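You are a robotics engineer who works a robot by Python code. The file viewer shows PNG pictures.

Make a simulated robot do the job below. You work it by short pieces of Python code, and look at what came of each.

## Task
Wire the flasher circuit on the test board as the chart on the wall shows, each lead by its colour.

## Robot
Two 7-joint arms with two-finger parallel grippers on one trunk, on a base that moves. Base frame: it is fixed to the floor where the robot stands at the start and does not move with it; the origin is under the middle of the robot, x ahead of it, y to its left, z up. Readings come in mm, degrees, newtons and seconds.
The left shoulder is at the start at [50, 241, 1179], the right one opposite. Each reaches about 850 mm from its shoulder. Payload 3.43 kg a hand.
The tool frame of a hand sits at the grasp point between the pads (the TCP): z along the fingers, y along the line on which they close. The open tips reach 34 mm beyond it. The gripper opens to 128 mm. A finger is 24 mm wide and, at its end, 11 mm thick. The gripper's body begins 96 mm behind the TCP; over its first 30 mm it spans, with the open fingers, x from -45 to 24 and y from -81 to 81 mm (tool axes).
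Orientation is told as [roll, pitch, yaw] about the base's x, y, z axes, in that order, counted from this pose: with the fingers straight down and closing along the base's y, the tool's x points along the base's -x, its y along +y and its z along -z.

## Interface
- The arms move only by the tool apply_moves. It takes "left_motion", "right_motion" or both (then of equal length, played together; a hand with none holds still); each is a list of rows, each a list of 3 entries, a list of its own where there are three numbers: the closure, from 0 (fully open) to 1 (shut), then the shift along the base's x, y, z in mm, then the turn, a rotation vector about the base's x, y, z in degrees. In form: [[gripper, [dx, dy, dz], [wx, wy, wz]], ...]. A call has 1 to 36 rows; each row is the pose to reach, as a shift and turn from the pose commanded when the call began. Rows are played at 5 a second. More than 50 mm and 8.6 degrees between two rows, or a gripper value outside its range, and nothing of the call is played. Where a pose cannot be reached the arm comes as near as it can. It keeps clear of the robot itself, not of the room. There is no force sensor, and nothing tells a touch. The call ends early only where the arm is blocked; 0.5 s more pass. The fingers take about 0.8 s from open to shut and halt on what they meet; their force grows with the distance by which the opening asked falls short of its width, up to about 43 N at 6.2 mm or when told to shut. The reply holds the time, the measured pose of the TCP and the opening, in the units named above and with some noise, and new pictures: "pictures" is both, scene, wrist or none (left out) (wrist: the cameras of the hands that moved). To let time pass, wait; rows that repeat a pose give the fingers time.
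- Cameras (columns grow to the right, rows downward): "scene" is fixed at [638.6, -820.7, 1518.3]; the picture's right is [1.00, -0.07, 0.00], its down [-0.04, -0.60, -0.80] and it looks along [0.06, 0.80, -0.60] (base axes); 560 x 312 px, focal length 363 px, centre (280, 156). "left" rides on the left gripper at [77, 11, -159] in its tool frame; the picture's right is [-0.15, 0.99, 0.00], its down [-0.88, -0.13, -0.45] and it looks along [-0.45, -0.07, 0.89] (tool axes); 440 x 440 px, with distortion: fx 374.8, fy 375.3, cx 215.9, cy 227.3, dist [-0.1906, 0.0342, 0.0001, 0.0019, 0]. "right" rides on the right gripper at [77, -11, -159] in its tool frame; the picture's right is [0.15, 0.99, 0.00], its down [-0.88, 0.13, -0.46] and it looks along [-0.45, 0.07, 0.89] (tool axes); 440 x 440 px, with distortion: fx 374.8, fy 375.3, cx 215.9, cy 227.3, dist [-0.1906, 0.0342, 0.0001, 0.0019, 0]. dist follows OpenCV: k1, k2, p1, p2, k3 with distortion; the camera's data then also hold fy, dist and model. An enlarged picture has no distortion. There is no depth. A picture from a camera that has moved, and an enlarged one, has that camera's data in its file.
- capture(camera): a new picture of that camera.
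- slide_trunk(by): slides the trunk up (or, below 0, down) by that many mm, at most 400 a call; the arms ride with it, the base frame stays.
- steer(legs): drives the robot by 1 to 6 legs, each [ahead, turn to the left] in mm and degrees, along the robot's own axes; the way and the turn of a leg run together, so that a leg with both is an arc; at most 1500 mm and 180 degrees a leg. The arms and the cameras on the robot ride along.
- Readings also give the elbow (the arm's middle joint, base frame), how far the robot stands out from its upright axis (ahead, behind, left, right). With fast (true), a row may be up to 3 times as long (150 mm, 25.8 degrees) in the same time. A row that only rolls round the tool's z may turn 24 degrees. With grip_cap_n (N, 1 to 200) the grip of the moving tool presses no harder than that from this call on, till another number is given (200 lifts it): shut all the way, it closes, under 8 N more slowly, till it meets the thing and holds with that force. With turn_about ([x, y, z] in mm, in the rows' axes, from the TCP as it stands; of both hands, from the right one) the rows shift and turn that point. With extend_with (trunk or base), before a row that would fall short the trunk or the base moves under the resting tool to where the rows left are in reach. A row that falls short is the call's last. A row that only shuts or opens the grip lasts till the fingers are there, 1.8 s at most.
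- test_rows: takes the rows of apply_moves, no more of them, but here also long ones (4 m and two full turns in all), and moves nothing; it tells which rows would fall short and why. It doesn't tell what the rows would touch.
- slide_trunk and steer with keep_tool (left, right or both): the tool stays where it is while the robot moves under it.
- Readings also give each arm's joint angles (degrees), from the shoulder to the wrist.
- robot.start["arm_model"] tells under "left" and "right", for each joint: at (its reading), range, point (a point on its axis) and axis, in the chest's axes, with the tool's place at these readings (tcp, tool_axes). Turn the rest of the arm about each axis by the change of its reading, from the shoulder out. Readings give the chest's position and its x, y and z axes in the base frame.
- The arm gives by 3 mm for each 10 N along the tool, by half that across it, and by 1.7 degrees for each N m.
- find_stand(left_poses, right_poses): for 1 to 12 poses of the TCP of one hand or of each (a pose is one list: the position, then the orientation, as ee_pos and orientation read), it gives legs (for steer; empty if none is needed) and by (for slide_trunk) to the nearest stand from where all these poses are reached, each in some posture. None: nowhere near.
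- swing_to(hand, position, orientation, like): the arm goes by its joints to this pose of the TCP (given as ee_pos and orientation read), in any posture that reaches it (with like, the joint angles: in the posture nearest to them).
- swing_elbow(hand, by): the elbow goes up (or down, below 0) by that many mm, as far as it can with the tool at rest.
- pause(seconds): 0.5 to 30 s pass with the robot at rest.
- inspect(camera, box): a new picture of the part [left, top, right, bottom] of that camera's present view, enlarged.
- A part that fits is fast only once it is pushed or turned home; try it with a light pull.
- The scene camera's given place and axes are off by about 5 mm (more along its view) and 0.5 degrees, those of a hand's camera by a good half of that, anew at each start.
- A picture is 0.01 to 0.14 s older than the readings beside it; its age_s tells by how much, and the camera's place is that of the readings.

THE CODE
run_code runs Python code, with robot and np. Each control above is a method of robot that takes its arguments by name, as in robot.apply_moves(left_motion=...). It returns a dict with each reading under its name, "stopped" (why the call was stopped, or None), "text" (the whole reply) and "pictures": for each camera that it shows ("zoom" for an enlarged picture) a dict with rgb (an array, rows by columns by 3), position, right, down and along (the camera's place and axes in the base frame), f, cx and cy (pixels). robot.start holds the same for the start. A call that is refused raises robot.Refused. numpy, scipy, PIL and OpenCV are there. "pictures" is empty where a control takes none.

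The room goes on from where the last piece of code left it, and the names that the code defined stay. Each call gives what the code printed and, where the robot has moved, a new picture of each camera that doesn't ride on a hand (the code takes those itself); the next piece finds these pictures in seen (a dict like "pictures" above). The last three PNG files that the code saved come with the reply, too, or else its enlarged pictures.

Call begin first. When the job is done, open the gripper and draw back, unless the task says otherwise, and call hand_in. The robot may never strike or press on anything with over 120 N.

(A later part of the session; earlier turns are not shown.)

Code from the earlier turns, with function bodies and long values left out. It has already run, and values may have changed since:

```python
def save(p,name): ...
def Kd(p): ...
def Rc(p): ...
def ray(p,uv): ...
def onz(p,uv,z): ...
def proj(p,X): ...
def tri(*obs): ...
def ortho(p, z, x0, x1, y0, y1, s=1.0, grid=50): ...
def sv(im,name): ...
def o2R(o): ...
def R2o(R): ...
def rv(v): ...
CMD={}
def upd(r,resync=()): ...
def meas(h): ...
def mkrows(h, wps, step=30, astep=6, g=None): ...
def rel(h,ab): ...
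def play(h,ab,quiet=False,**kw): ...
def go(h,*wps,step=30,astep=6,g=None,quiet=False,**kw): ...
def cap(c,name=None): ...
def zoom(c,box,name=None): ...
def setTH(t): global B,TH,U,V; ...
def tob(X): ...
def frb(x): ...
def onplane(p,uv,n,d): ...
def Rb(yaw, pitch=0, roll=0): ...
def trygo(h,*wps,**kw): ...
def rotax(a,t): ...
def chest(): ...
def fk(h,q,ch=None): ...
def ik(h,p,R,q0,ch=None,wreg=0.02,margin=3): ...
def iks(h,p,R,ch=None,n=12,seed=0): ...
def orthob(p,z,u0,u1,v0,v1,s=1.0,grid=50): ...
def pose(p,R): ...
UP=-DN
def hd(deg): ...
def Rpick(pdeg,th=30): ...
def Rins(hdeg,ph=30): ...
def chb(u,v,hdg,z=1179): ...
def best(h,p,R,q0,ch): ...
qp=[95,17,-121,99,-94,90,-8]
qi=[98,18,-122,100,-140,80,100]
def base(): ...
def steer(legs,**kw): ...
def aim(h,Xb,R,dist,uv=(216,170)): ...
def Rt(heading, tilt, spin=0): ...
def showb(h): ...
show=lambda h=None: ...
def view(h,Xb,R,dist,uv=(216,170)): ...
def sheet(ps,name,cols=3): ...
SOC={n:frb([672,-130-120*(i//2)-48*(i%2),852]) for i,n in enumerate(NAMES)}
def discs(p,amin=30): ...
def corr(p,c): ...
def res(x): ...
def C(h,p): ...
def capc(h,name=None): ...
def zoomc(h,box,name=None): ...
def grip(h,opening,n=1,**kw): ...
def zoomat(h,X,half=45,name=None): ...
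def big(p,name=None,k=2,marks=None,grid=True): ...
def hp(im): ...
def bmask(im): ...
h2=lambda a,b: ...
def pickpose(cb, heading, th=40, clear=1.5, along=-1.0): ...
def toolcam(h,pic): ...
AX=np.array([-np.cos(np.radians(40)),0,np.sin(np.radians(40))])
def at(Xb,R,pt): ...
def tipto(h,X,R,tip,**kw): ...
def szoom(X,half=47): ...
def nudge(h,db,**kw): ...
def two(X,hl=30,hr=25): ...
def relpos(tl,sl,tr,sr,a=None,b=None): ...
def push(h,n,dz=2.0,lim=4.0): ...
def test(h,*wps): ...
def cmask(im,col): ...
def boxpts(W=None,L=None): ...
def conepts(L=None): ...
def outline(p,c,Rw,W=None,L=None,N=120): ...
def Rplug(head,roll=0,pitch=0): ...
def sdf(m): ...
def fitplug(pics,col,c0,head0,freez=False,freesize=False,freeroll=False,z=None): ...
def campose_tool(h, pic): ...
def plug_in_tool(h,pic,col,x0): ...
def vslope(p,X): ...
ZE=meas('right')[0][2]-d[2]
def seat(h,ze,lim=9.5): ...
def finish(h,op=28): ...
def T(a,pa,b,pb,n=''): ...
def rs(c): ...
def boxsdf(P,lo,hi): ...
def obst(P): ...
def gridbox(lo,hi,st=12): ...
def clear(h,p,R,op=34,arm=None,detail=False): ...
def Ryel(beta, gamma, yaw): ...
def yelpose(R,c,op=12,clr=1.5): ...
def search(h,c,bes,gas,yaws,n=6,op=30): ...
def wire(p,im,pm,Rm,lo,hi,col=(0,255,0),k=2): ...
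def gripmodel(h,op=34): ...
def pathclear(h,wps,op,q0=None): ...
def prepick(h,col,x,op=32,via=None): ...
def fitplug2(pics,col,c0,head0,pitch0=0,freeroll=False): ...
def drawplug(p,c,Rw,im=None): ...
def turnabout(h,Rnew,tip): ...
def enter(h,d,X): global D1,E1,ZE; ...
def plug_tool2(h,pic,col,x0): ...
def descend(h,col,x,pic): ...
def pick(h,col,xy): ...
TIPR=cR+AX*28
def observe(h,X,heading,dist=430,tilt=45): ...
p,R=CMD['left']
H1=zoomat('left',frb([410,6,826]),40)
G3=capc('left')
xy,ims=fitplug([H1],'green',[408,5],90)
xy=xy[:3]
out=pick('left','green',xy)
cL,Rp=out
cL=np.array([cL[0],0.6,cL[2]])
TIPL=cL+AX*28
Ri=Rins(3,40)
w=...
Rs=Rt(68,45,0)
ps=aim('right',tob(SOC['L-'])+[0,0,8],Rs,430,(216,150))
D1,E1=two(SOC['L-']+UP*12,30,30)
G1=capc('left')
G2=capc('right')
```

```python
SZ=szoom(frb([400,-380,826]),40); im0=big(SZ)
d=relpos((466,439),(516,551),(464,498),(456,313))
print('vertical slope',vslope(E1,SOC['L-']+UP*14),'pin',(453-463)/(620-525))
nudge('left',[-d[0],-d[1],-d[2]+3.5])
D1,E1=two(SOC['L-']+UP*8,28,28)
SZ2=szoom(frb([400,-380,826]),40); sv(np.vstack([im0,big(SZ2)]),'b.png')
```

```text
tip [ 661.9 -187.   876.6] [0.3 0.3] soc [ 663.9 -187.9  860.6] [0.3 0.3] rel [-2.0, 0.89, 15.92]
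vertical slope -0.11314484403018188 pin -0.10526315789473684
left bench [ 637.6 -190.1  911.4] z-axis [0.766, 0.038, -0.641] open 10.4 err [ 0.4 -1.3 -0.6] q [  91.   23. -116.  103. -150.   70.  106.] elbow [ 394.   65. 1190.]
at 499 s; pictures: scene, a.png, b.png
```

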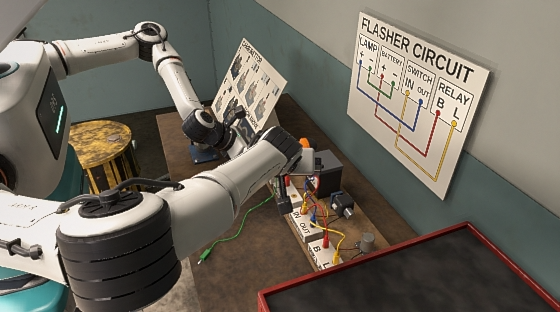

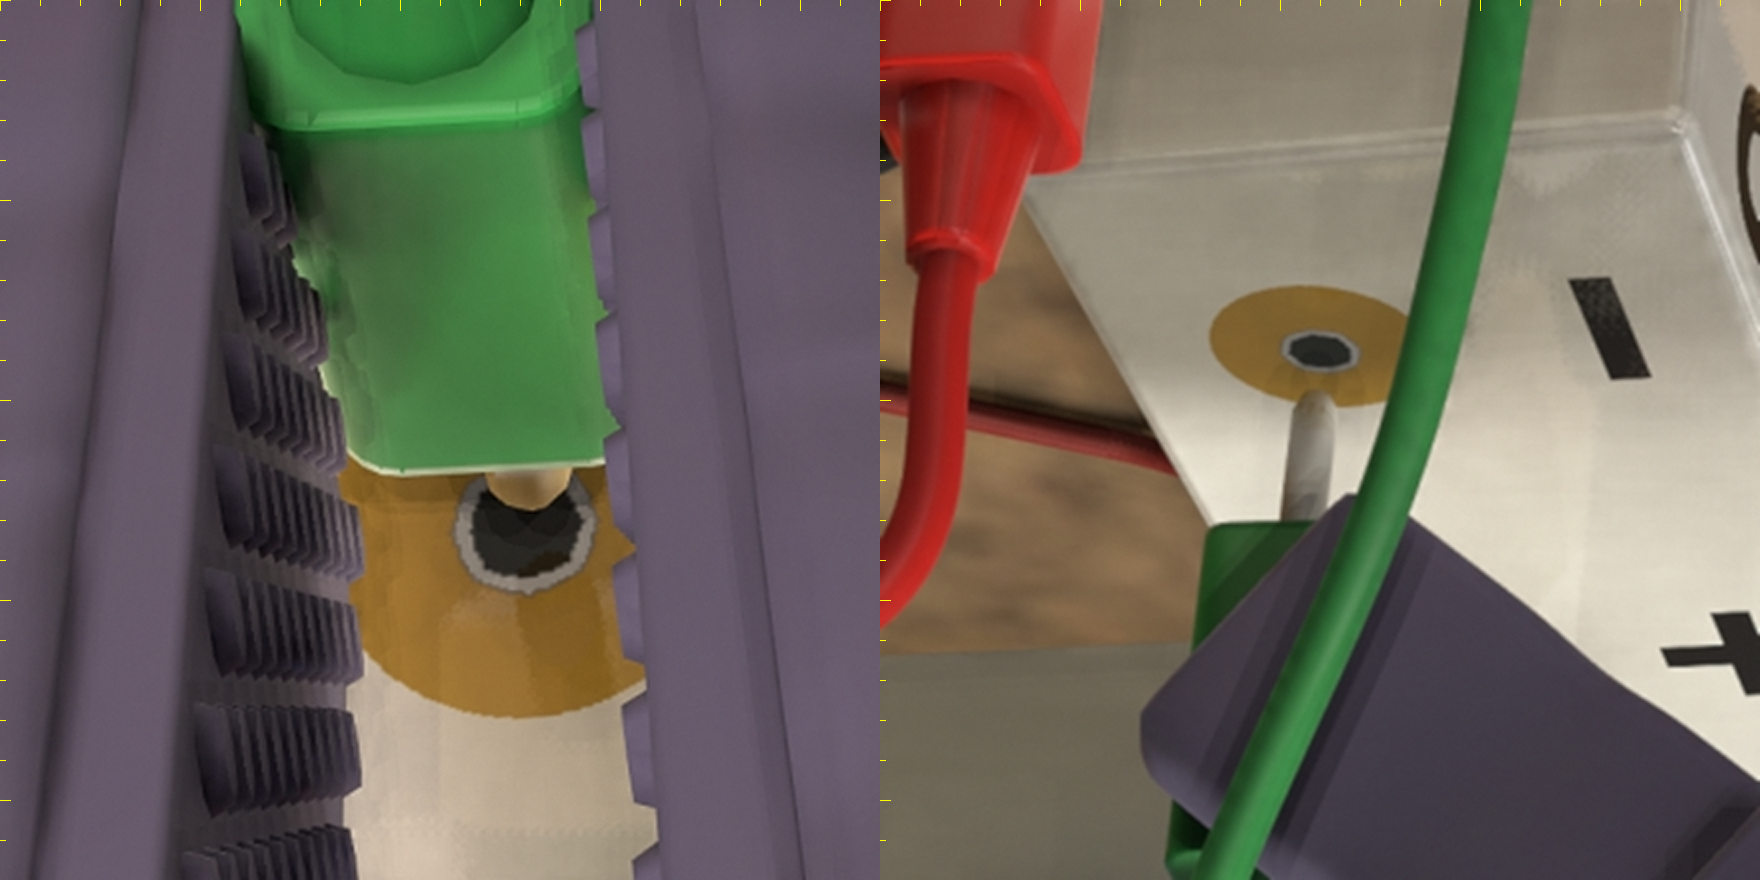

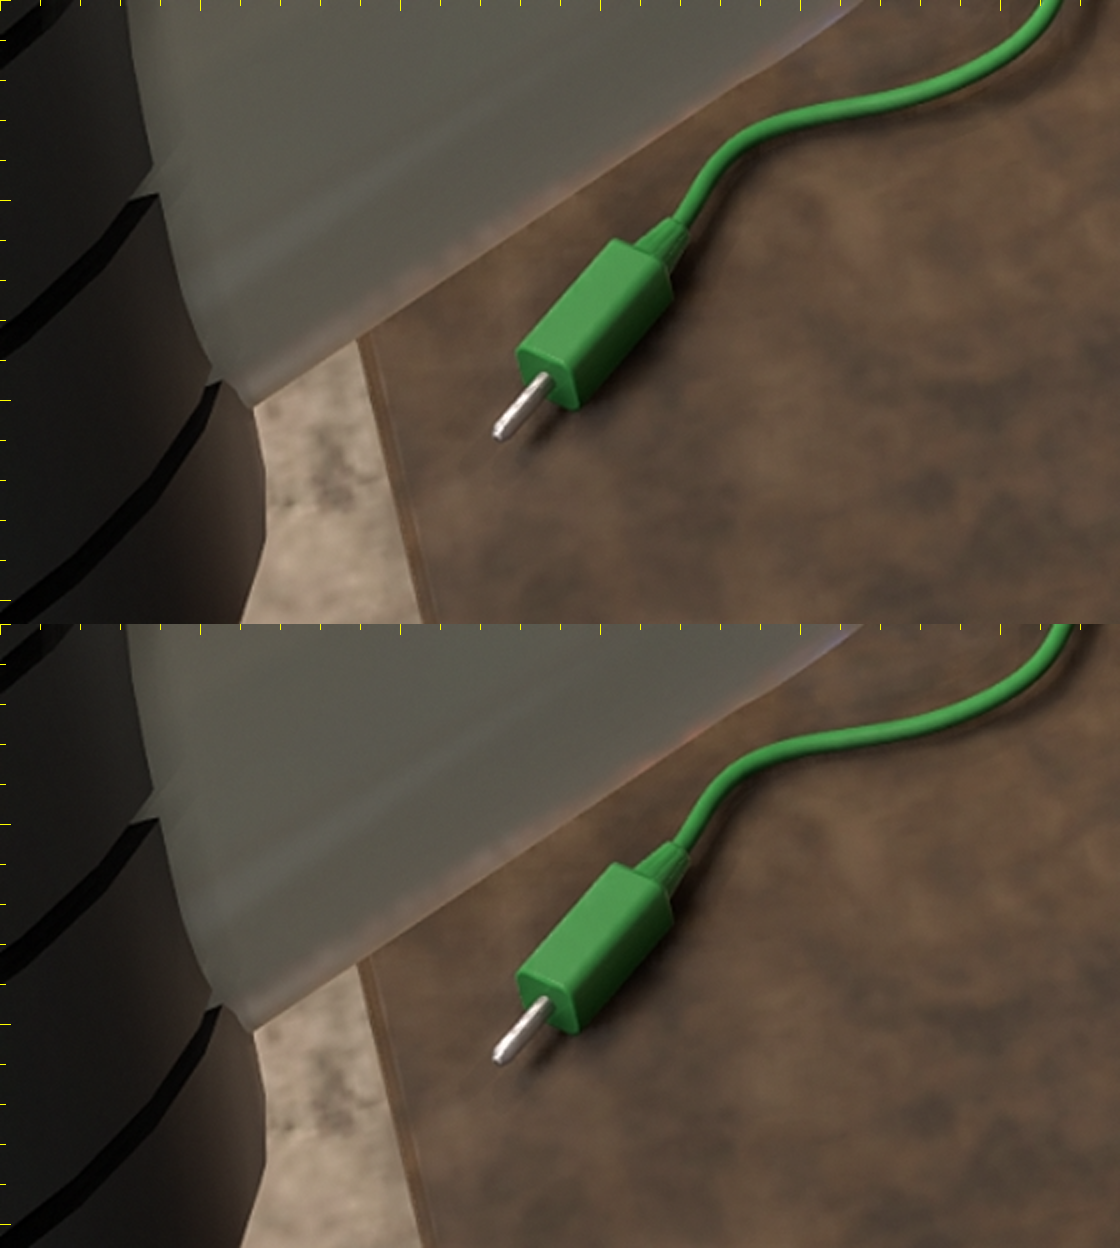

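```python
d=relpos((531,487),(525,530),(436,389),(440,350))
enter('left',d,SOC['L-']); ia=np.hstack([big(D1,k=1),big(E1,k=1)])
if ZE-meas('left')[0][2]>2.5:
    seat('left',ZE+1.0,lim=8.5)
D1,E1=two(SOC['L-']+UP*14,33,30); sv(ia,'b.png')
```

```text
tip [ 663.1 -189.3  864.5] [0. 0.] soc [ 663.1 -188.7  860.9] [0.2 0.2] rel [-0.09, -0.6, 3.68]
cmd z 907.1 meas 906.7 err [-0.3  0.4 -0.4] rot [-0.2 -0.1 -0. ] open 10.4
cmd z 905.1 meas 906.0 err [-1.  -0.8  0.9] rot [-0.2 -0.2 -0. ] open 10.4
cmd z 903.1 meas 903.4 err [-1.9 -0.9  0.3] rot [-0.2 -0.2 -0. ] open 10.4
depth 4.324453281374986
depth 6.0 lag 1.1 [0.3 0.1] | depth 7.6 lag 1.0 [-0.8 -0. ] | depth 9.5 lag 0.6 [ 0.  -0.8] | depth 9.9 lag 1.7 [-0.2 -0.8] | depth 9.9 lag 3.2 [-0.9 -1.1] | depth 10.4 lag 4.2 [-1. -1.] | depth 11.2 lag 4.9 [-1.6 -0.8] | depth 11.7 lag 5.9 [-1.6 -0.8] | depth 14.6 lag 4.5 [-0.2 -1. ] | depth 15.9 lag 4.7 [-0.8  0.5] | depth 15.9 lag 6.2 [-0.8  0.5] | depth 16.0 lag 7.6 [-0.9  0.4] |
at 506 s; pictures: scene, a.png, b.png
```

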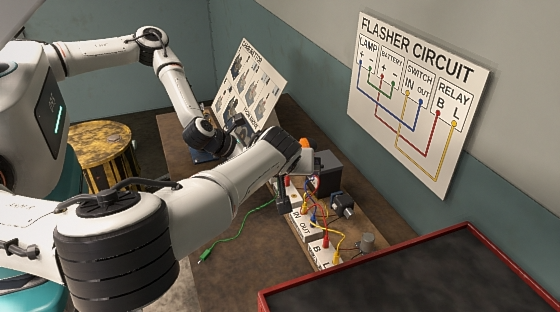

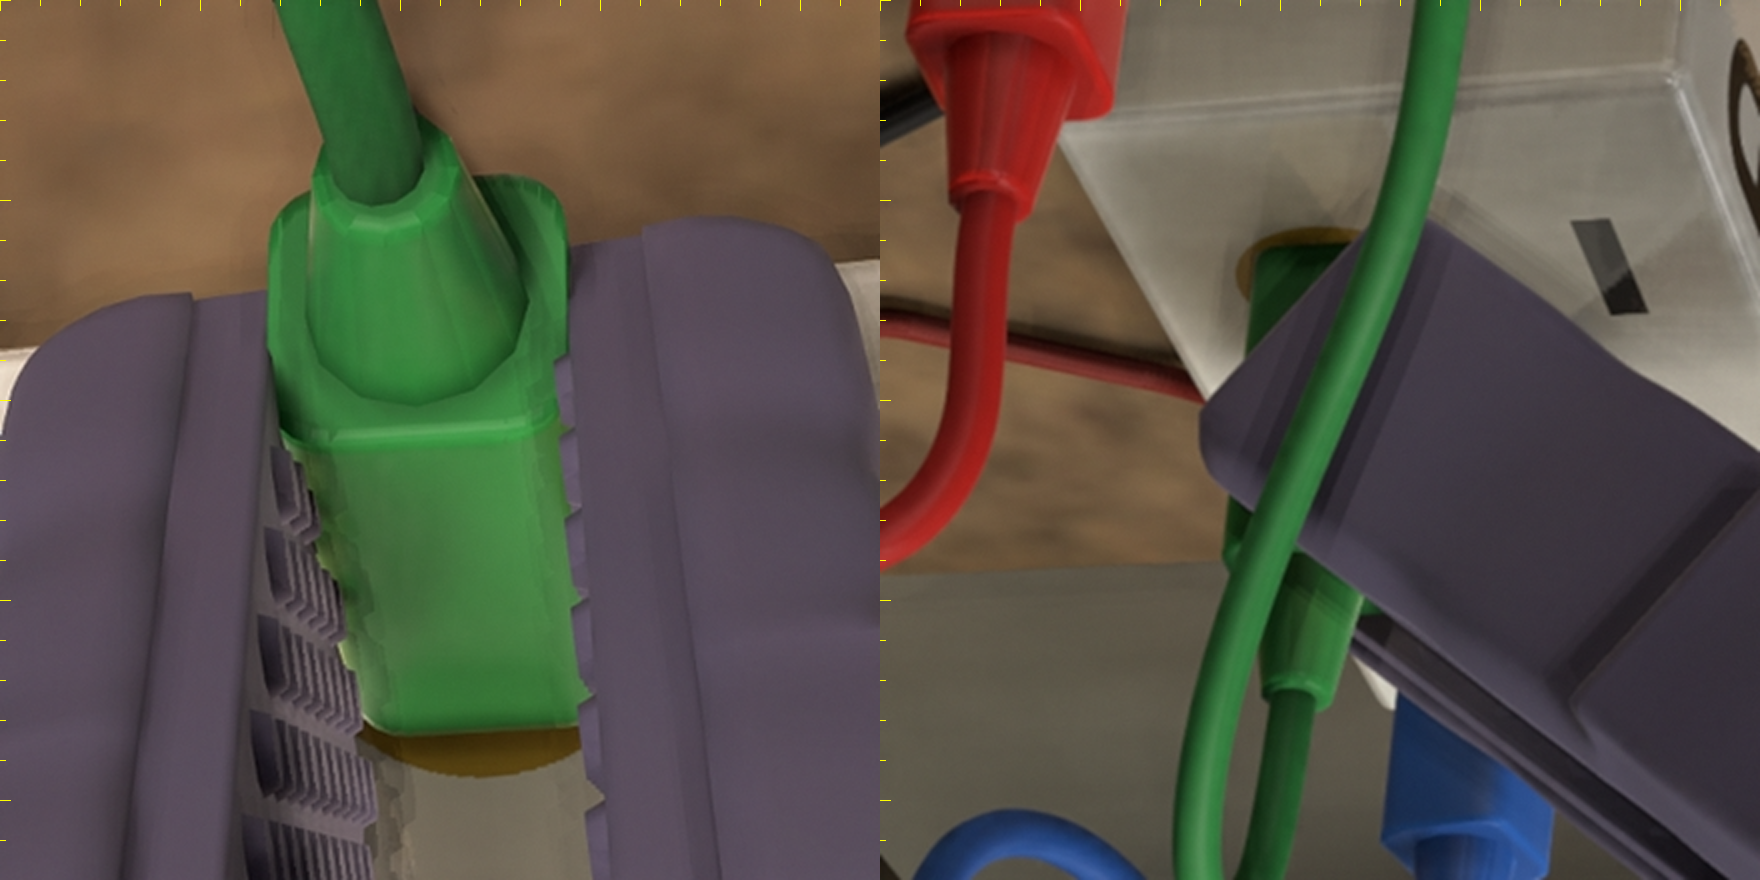

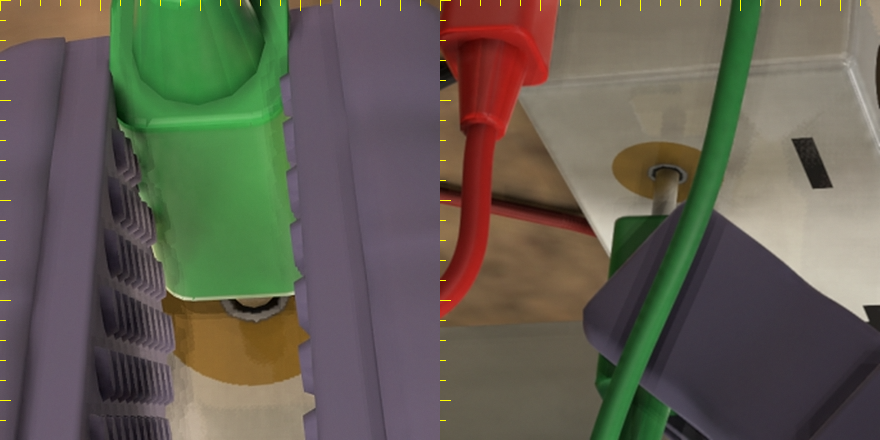

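```python
finish('left')
D1,E1=two(SOC['L-']+UP*15,37,28); sv(np.hstack([big(D1,k=1),big(E1,k=1)]),'a.png')
p,R=CMD['left']; go('left',(p+frb([-30,0,70]),R),step=20,quiet=True)
trygo('left',(frb([550,-130,1060]),Rt(-5,28,-175)),(frb([520,0,1120]),Rt(-20,15,-170)),astep=8)
w=[(frb([560,-430,1075]),Rt(62,42,320)),(frb([510,-470,1090]),Rt(40,35,220)),(frb([480,-440,1080]),Rt(0,18,100)),(frb([420,-370,1020]),Rt(-120,8,0))]
pathclear('right',w,128)
for x_ in w:
    if not trygo('right',x_,astep=8,quiet=True): break
c0=tob(onz(SZ2,h2(595,322),826)); c1=tob(onz(SZ2,h2(500,436),826)); h0=np.degrees(np.arctan2(*(c1-c0)[[1,0]])); print(c0,h0)
H1=zoomat('right',frb(c0),40)
xy,ims=fitplug([H1],'green',c0,h0); xy=xy[:3]
sheet([ims[0],big(capc('right'))],'b.png',2)
pp,Rp=pickpose(xy[:2],xy[2],along=-10,clear=1.5)
for st in [(48,-280,0),(48,-280,10),(48,-280,20),(48,-280,30),(100,-280,15)]:
    ch=chb(*st); mg,q,e=best('right',pp,Rp,qp,ch); R=Rins(5,40); mg2,q2,e2=best('right',SOC['B-']-UP*14-R@TIPR,R,qi,ch)
    print(st,round(mg),q.round(),round(e,1),'| insert',round(mg2),q2.round(),round(e2,1))
```

```text
pull 2 mm: tool rose 0.1
left bench [ 603.  -190.3  921.3] z-axis [0.764, 0.04, -0.644] open 28.2 err [-0.2 -0.4 -0.3] q [  92.   24. -116.  110. -150.   75.  109.] elbow [ 392.   72. 1196.]
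left bench [ 518.4   -0.1 1120.1] z-axis [0.24, -0.092, -0.966] open 28.2 err [-1.5 -0.5  0.1] q [120.  60. -99. 106. -77.  89.  16.] elbow [ 251.  222. 1278.]
{} q [ 121.   22. -113.  109.  -63.   79.   17.] e 0.0
[ 404.6 -383.9  826. ] -138.30575880547602
plug u,v,head,z,W,L,roll [406.85, -386.85, -140.05, 826.0, 11.7, 26.6, 0.0] med res 0.53
(48, -280, 0) 16 [  90.    1. -120.   69.  -62.   99.   22.] 0.0 | insert 17 [  94.   14. -119.   98. -147.   64.  106.] 0.0
(48, -280, 10) 20 [  93.   15. -121.   82.  -61.   95.   29.] 0.0 | insert 14 [  93.   28. -119.  108. -150.   70.  109.] 0.0
(48, -280, 20) 22 [  92.   31. -120.   94.  -64.   93.   36.] 0.0 | insert 10 [  92.   43. -118.  118. -154.   76.  111.] 0.0
(48, -280, 30) 23 [  91.   48. -118.  105.  -68.   92.   42.] 0.0 | insert 6 [  89.   58. -117.  127. -158.   81.  111.] 0.0
(100, -280, 15) 25 [  92.   25. -119.  100.  -64.   90.   42.] 0.0 | insert 10 [  93.   34. -121.  122. -154.   81.  117.] 0.0
at 522 s; pictures: scene, a.png, b.png
```

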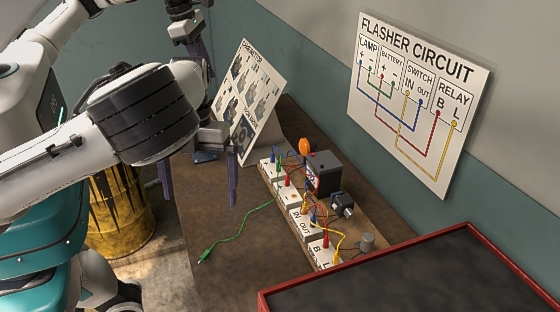

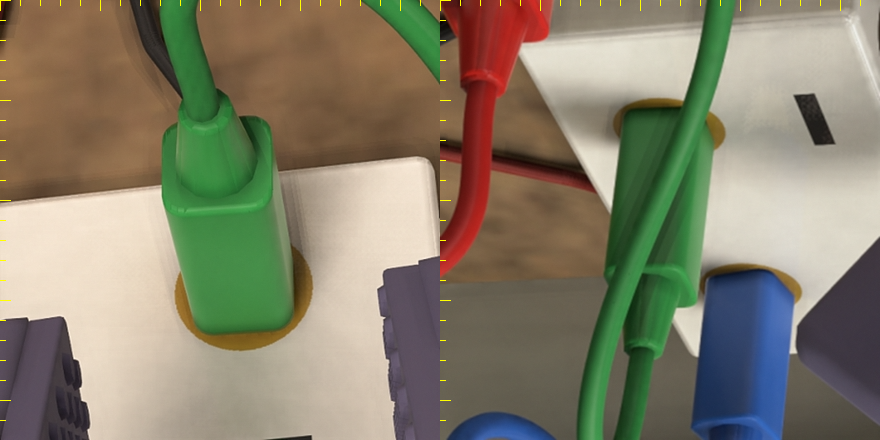

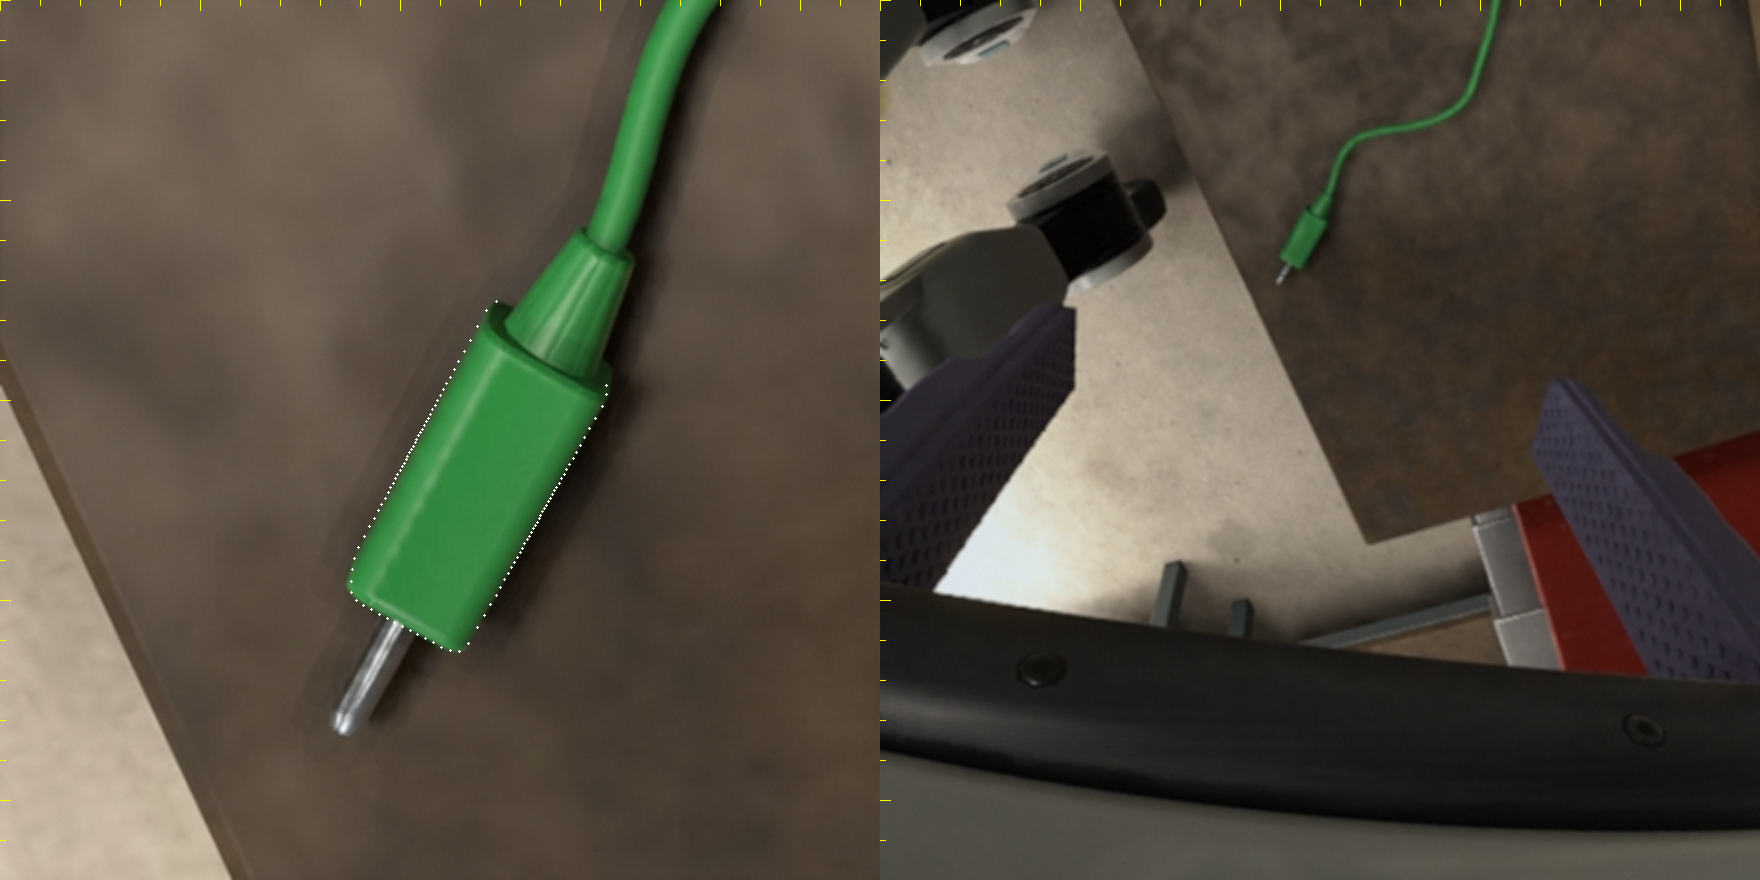

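```python
out=pick('right','green',xy)
```

```text
{} q [  93.   -2. -127.   68.  -56.   94.   20.] e 0.0
right bench [ 425.6 -372.4  877.9] z-axis [-0.498, -0.413, -0.763] open 32.0 err [1.4 0.3 0.6] q [  95.   -1. -126.   70.  -55.   96.   20.] elbow [ 413. -498. 1208.]
plug u,v,head,pitch,roll [408.16, -385.09, -139.99, 1.18, 2.85] med res 0.5 cost 30.8
in tool: cen [17.1 -1.3 52. ] axis [-0.75, 0.001, 0.661] corner along -8.0 corner height 23.5
move [  0.6   3.  -21.3]
right bench [ 426.1 -369.7  856.5] z-axis [-0.496, -0.41, -0.765] open 32.0 err [ 1.3 -0.   0.5] q [  92.   -2. -127.   67.  -56.   95.   19.] elbow [ 408. -490. 1195.]
plug u,v,head,pitch,roll [408.85, -384.56, -139.81, 1.0, 3.31] med res 0.71 cost 52.2
in tool: cen [ 1.3  0.7 36.9] axis [-0.755, 0.003, 0.656] corner along -10.0 corner height 1.8
right bench [ 426.1 -369.7  856.4] z-axis [-0.495, -0.412, -0.765] open 10.3 err [ 1.3 -0.   0.4] q [  92.   -2. -127.   67.  -56.   95.   19.] elbow [ 408. -490. 1195.]
at 528 s; pictures: scene, a.png
```

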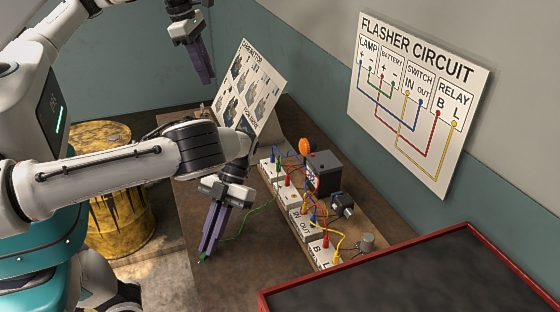

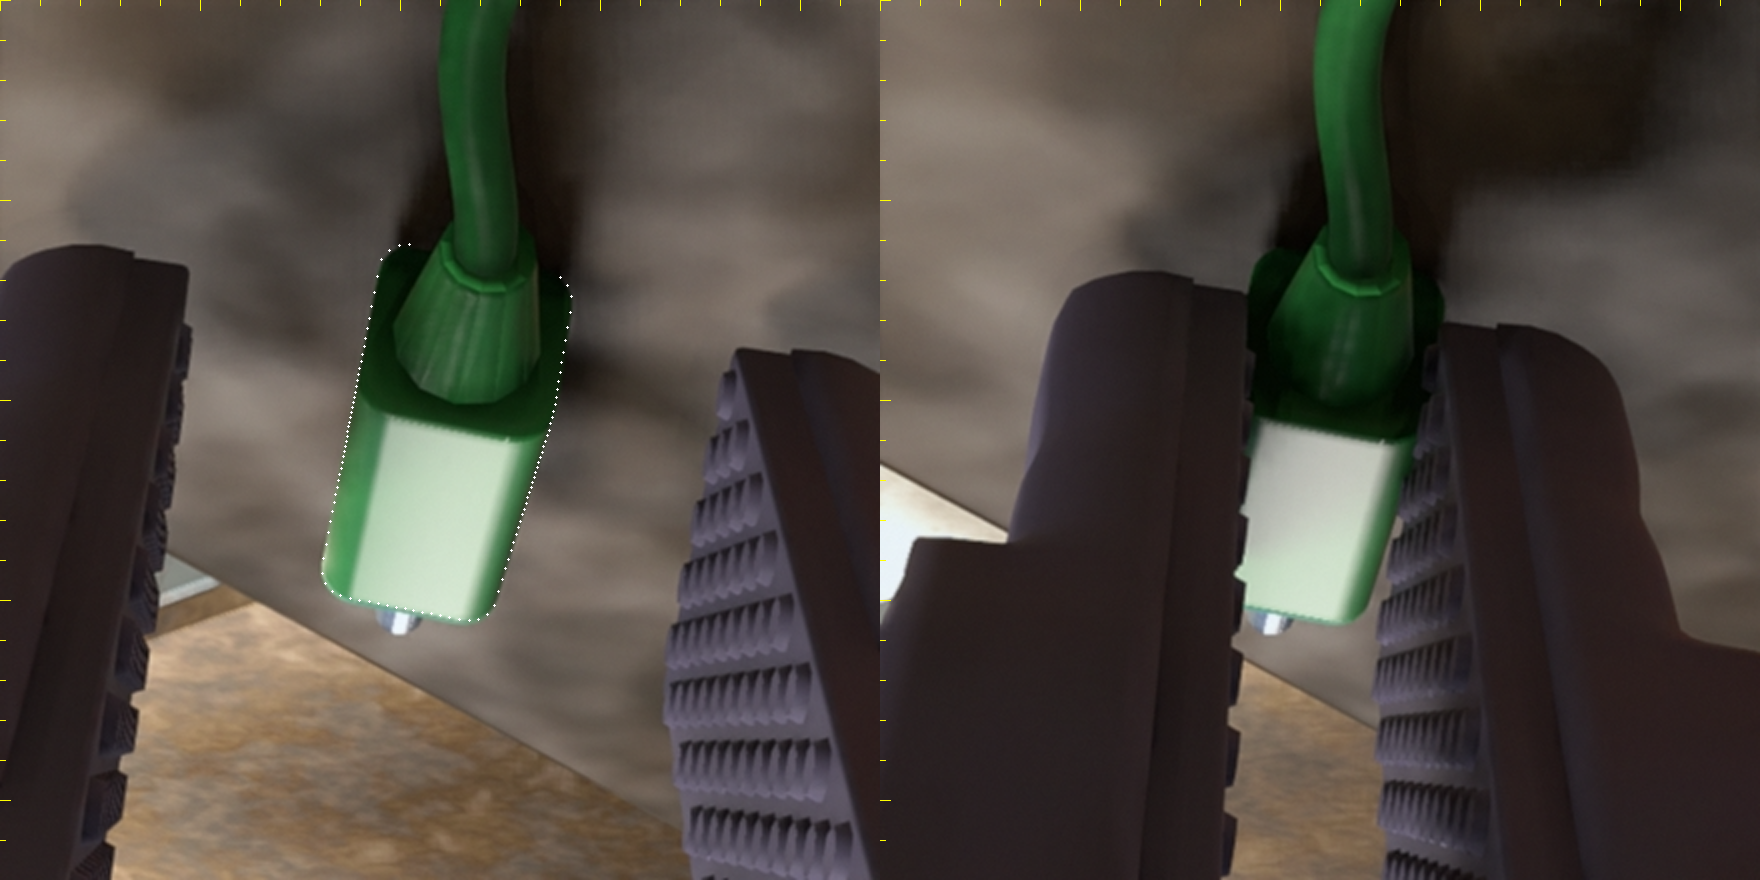

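```python
cR,Rp=out; cR=np.array([cR[0],0.6,cR[2]]); TIPR=cR+AX*28
Ri=Rins(3,40)
w=[at([414,-380,855],Rp,cR),at([455,-368,915],Rpick(-120,32),cR),at([520,-355,945],Rt(-55,25,80),cR),at([580,-335,960],Rt(0,38,180),cR),at([630,-310,950],Ri,cR)]
pathclear('right',w,12)
trygo('right',*w[:3],step=12,astep=6) and trygo('right',*w[3:],step=12,astep=6)
big(capc('right'),'a.png'); big(szoom(frb([660,-280,900]),75),'b.png');
```

```text
{} q [ 113.   10. -128.  110. -135.   63.  118.] e 0.0
right bench [ 510.8 -343.   979.6] z-axis [0.242, -0.345, -0.907] open 10.3 err [1.1 0.1 1.3] q [ 120.    2. -124.   96.  -78.   76.   39.] elbow [ 374. -512. 1340.]
right bench [ 602.5 -311.5  972.7] z-axis [0.768, 0.043, -0.639] open 10.3 err [ 1.6 -0.1  0. ] q [ 114.    9. -129.  110. -135.   62.  119.] elbow [ 386. -556. 1312.]
at 535 s; pictures: scene, a.png, b.png
```

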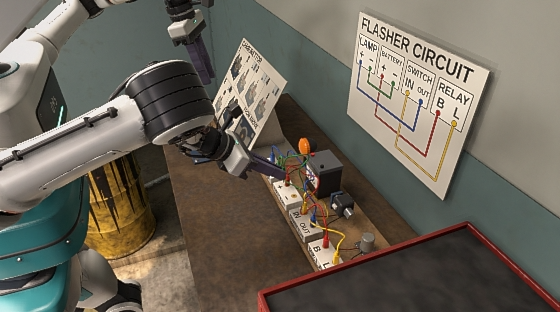

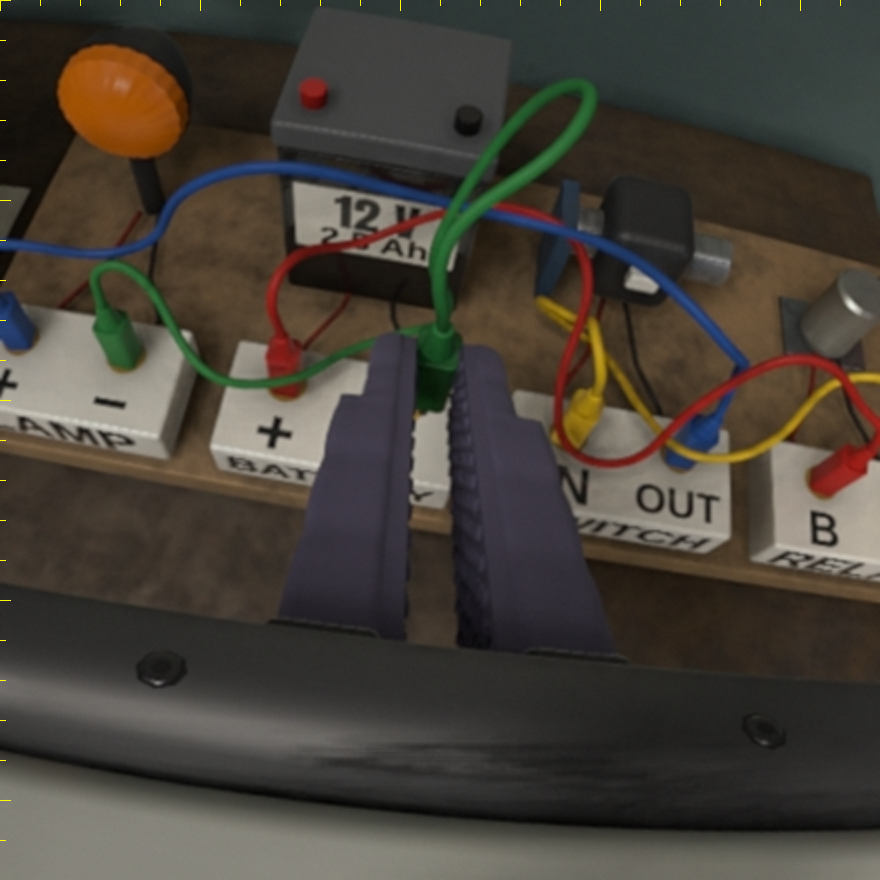

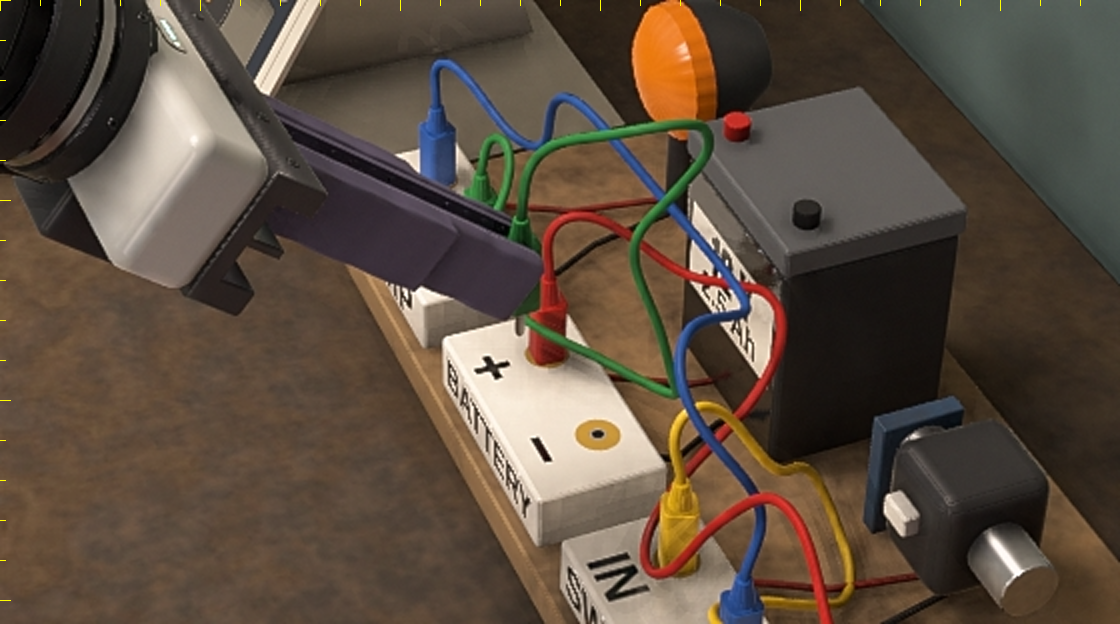

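```python
grip('left',128,quiet=True)
observe('left',SOC['B-'],-64)
tipto('right',SOC['B-']+UP*40,Ri,TIPR,step=10,quiet=True)
tipto('right',SOC['B-']+UP*15,Ri,TIPR,step=8)
D1,E1=two(SOC['B-']+UP*12,30,30)
G1=capc('left'); G2=capc('right'); sheet([G1,G2],'b.png',2)
```

```text
observer at [ 579.4 -115.4 1022.9]
{'easel': (26, [579.0, -115.0, 1023.0])} q [ 104.   59. -108.  103.  -61.   42.  146.] e 0.0
left bench [ 578.9 -116.6 1022.4] z-axis [0.307, -0.637, -0.707] open 128.0 err [-0.1 -1.2 -0.5] q [ 104.   59. -108.  103.  -61.   42.  147.] elbow [ 273.  218. 1230.]
right bench [ 638.6 -304.7  927.1] z-axis [0.767, 0.041, -0.64] open 10.3 err [2.6 0.3 1.2] q [ 106.    7. -131.   99. -139.   58.  118.] elbow [ 404. -543. 1265.]
at 545 s; pictures: scene, a.png, b.png
```

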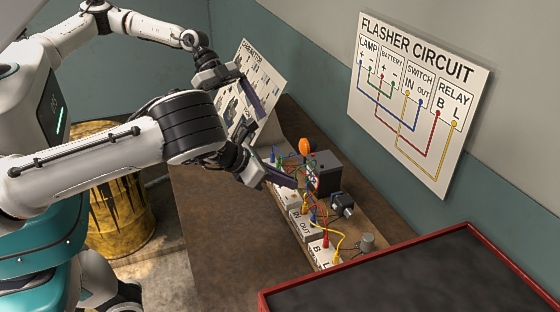

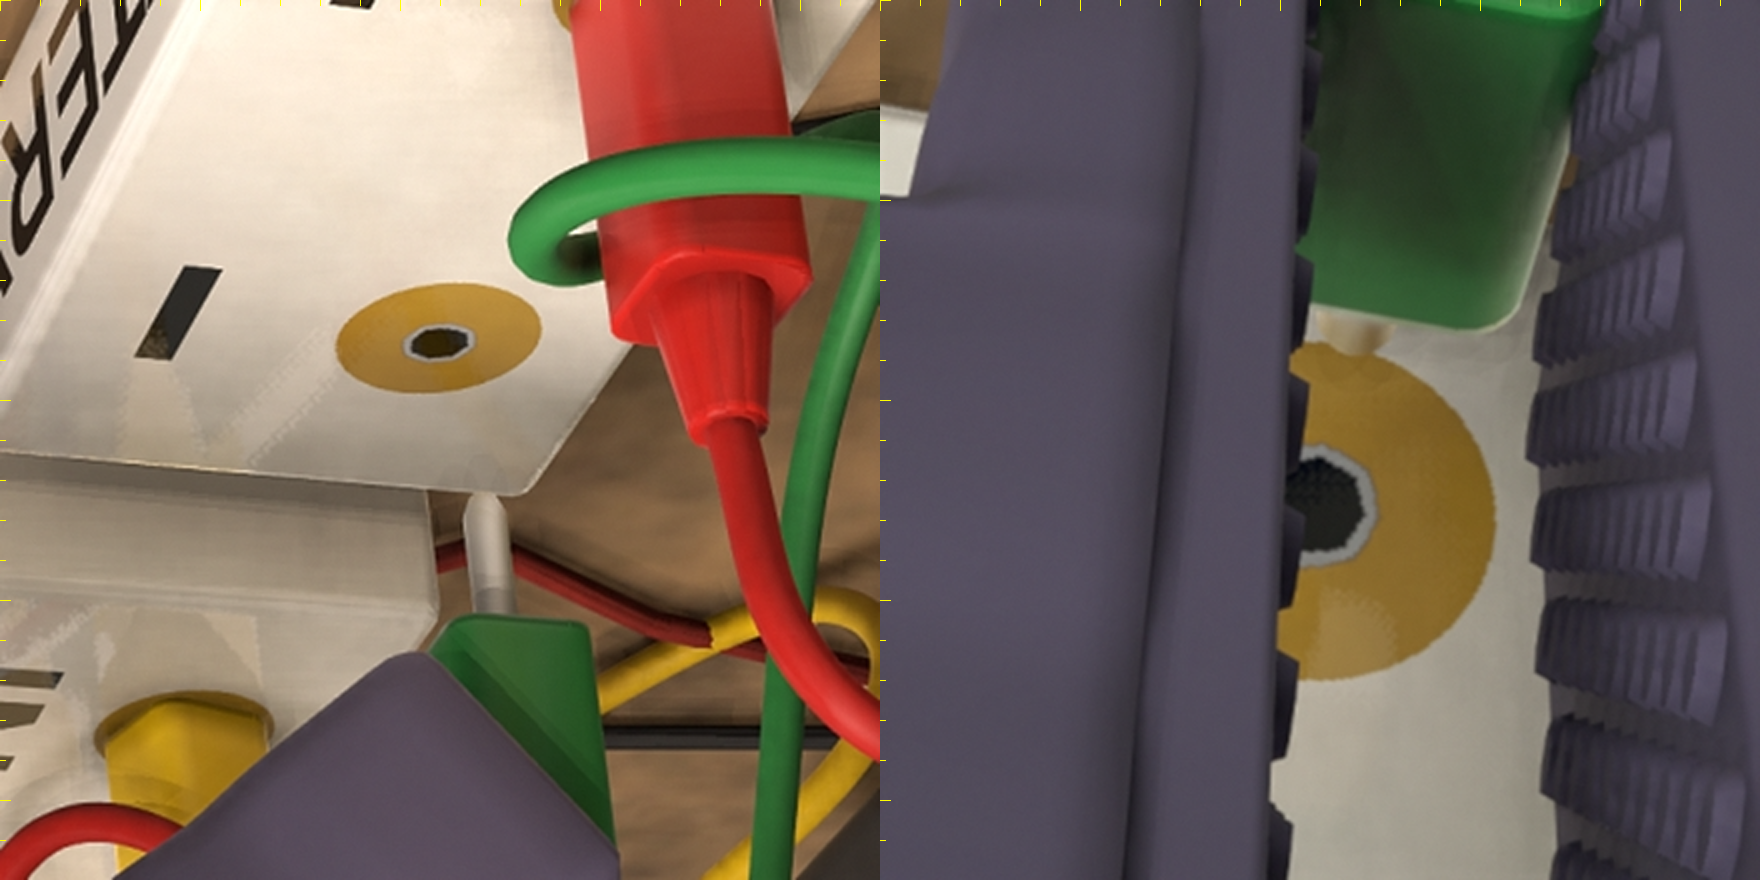

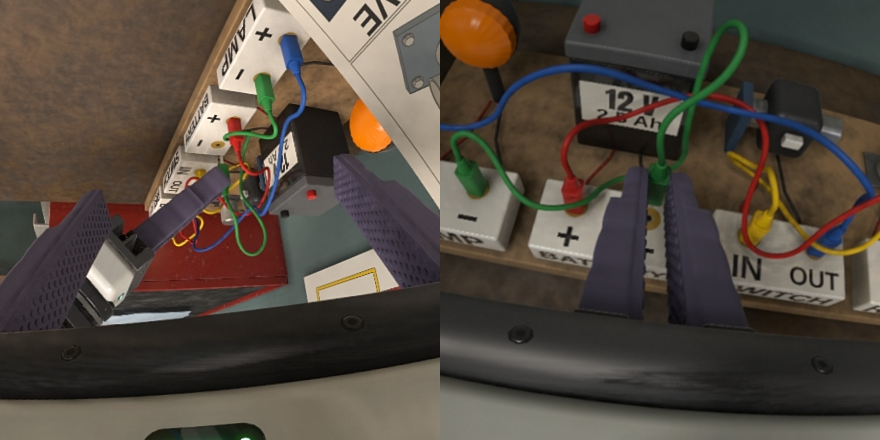

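```python
d=relpos((483,492),(439,343),(476,334),(434,506))
print('vertical slope',vslope(D1,SOC['B-']+UP*14),'pin',(496-485)/(610-515))
nudge('right',[-d[0],-d[1],-d[2]+3.5])
D1,E1=two(SOC['B-']+UP*8,28,28)
```

```text
tip [ 668.8 -304.5  872.8] [1. 1.] soc [ 666.5 -304.3  859.8] [1. 1.] rel [2.31, -0.2, 13.08]
vertical slope 0.12391577437207346 pin 0.11578947368421053
right bench [ 633.4 -304.3  917.1] z-axis [0.769, 0.043, -0.637] open 10.3 err [-0.2 -0.3  0.7] q [ 105.    7. -131.   99. -141.   59.  119.] elbow [ 402. -542. 1260.]
at 546 s; pictures: scene, a.png
```

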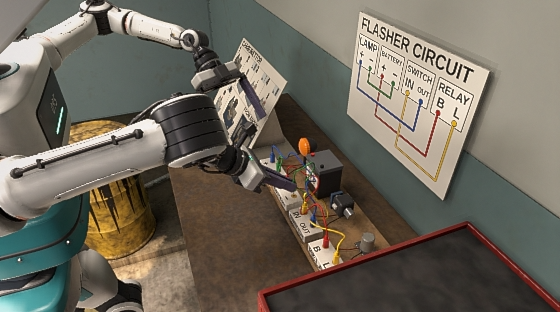

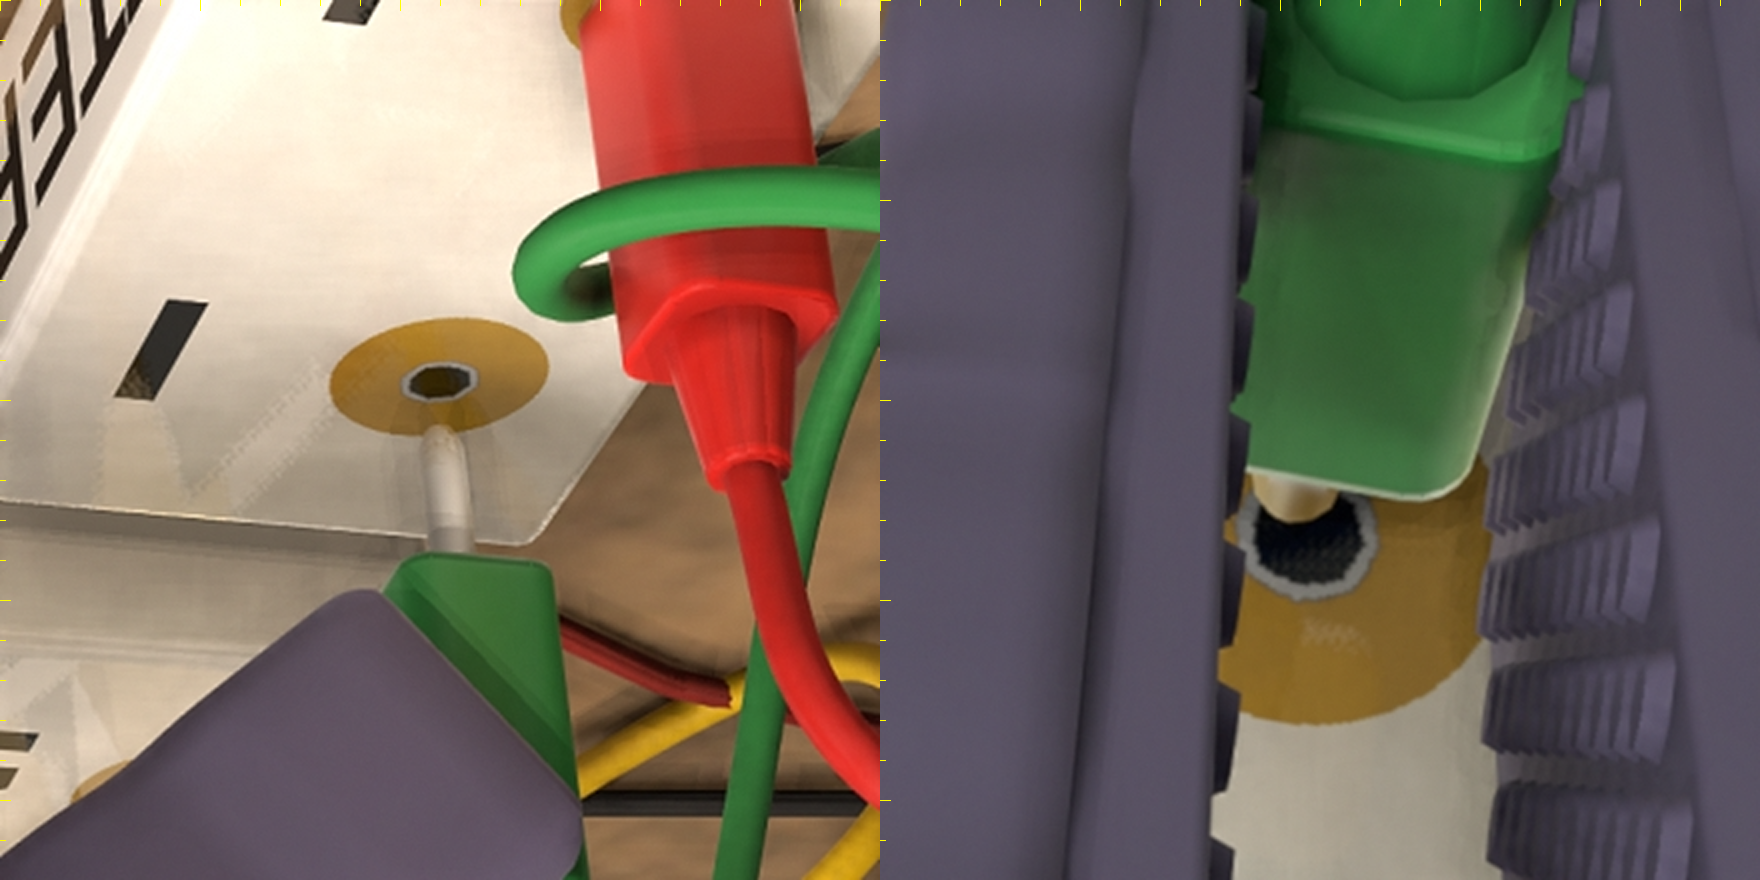

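```python
d=relpos((440,424),(439,381),(413,499),(428,537))
enter('right',d,SOC['B-']); ia=np.hstack([big(D1,k=1),big(E1,k=1)])
if ZE-meas('right')[0][2]>2.5:
    seat('right',ZE+0.7,lim=8.5)
D1,E1=two(SOC['B-']+UP*14,30,33); sv(ia,'b.png')
```

```text
tip [ 665.4 -301.9  864.9] [0.8 0.8] soc [ 666.  -302.8  860.6] [0.9 0.9] rel [-0.68, 0.97, 4.32]
cmd z 910.8 meas 911.6 err [ 0.4 -0.3  0.8] rot [ 0.1 -0.2 -0.1] open 10.3
cmd z 908.8 meas 909.3 err [ 0.8 -0.9  0.5] rot [ 0.1 -0.3 -0. ] open 10.3
cmd z 906.8 meas 908.7 err [0.6 0.6 1.9] rot [ 0.1 -0.3 -0. ] open 10.3
depth 4.081590668075023
depth 7.5 lag 0.7 [ 0.5 -0.6] | depth 6.8 lag 2.9 [1.8 0.9] | depth 9.8 lag 1.4 [1.1 0.2] | depth 9.3 lag 3.4 [ 0.8 -1. ] | depth 9.6 lag 4.6 [ 0.8 -1. ] | depth 10.7 lag 5.0 [ 0.7 -1.5] | depth 11.9 lag 5.3 [ 2.7 -1.2] | depth 14.0 lag 4.7 [1.1 0.1] | depth 15.8 lag 4.4 [ 1.5 -1.7] | depth 16.1 lag 5.6 [ 1.5 -1.7] | depth 16.2 lag 7.0 [ 1.4 -1.7] |
at 553 s; pictures: scene, a.png, b.png
```

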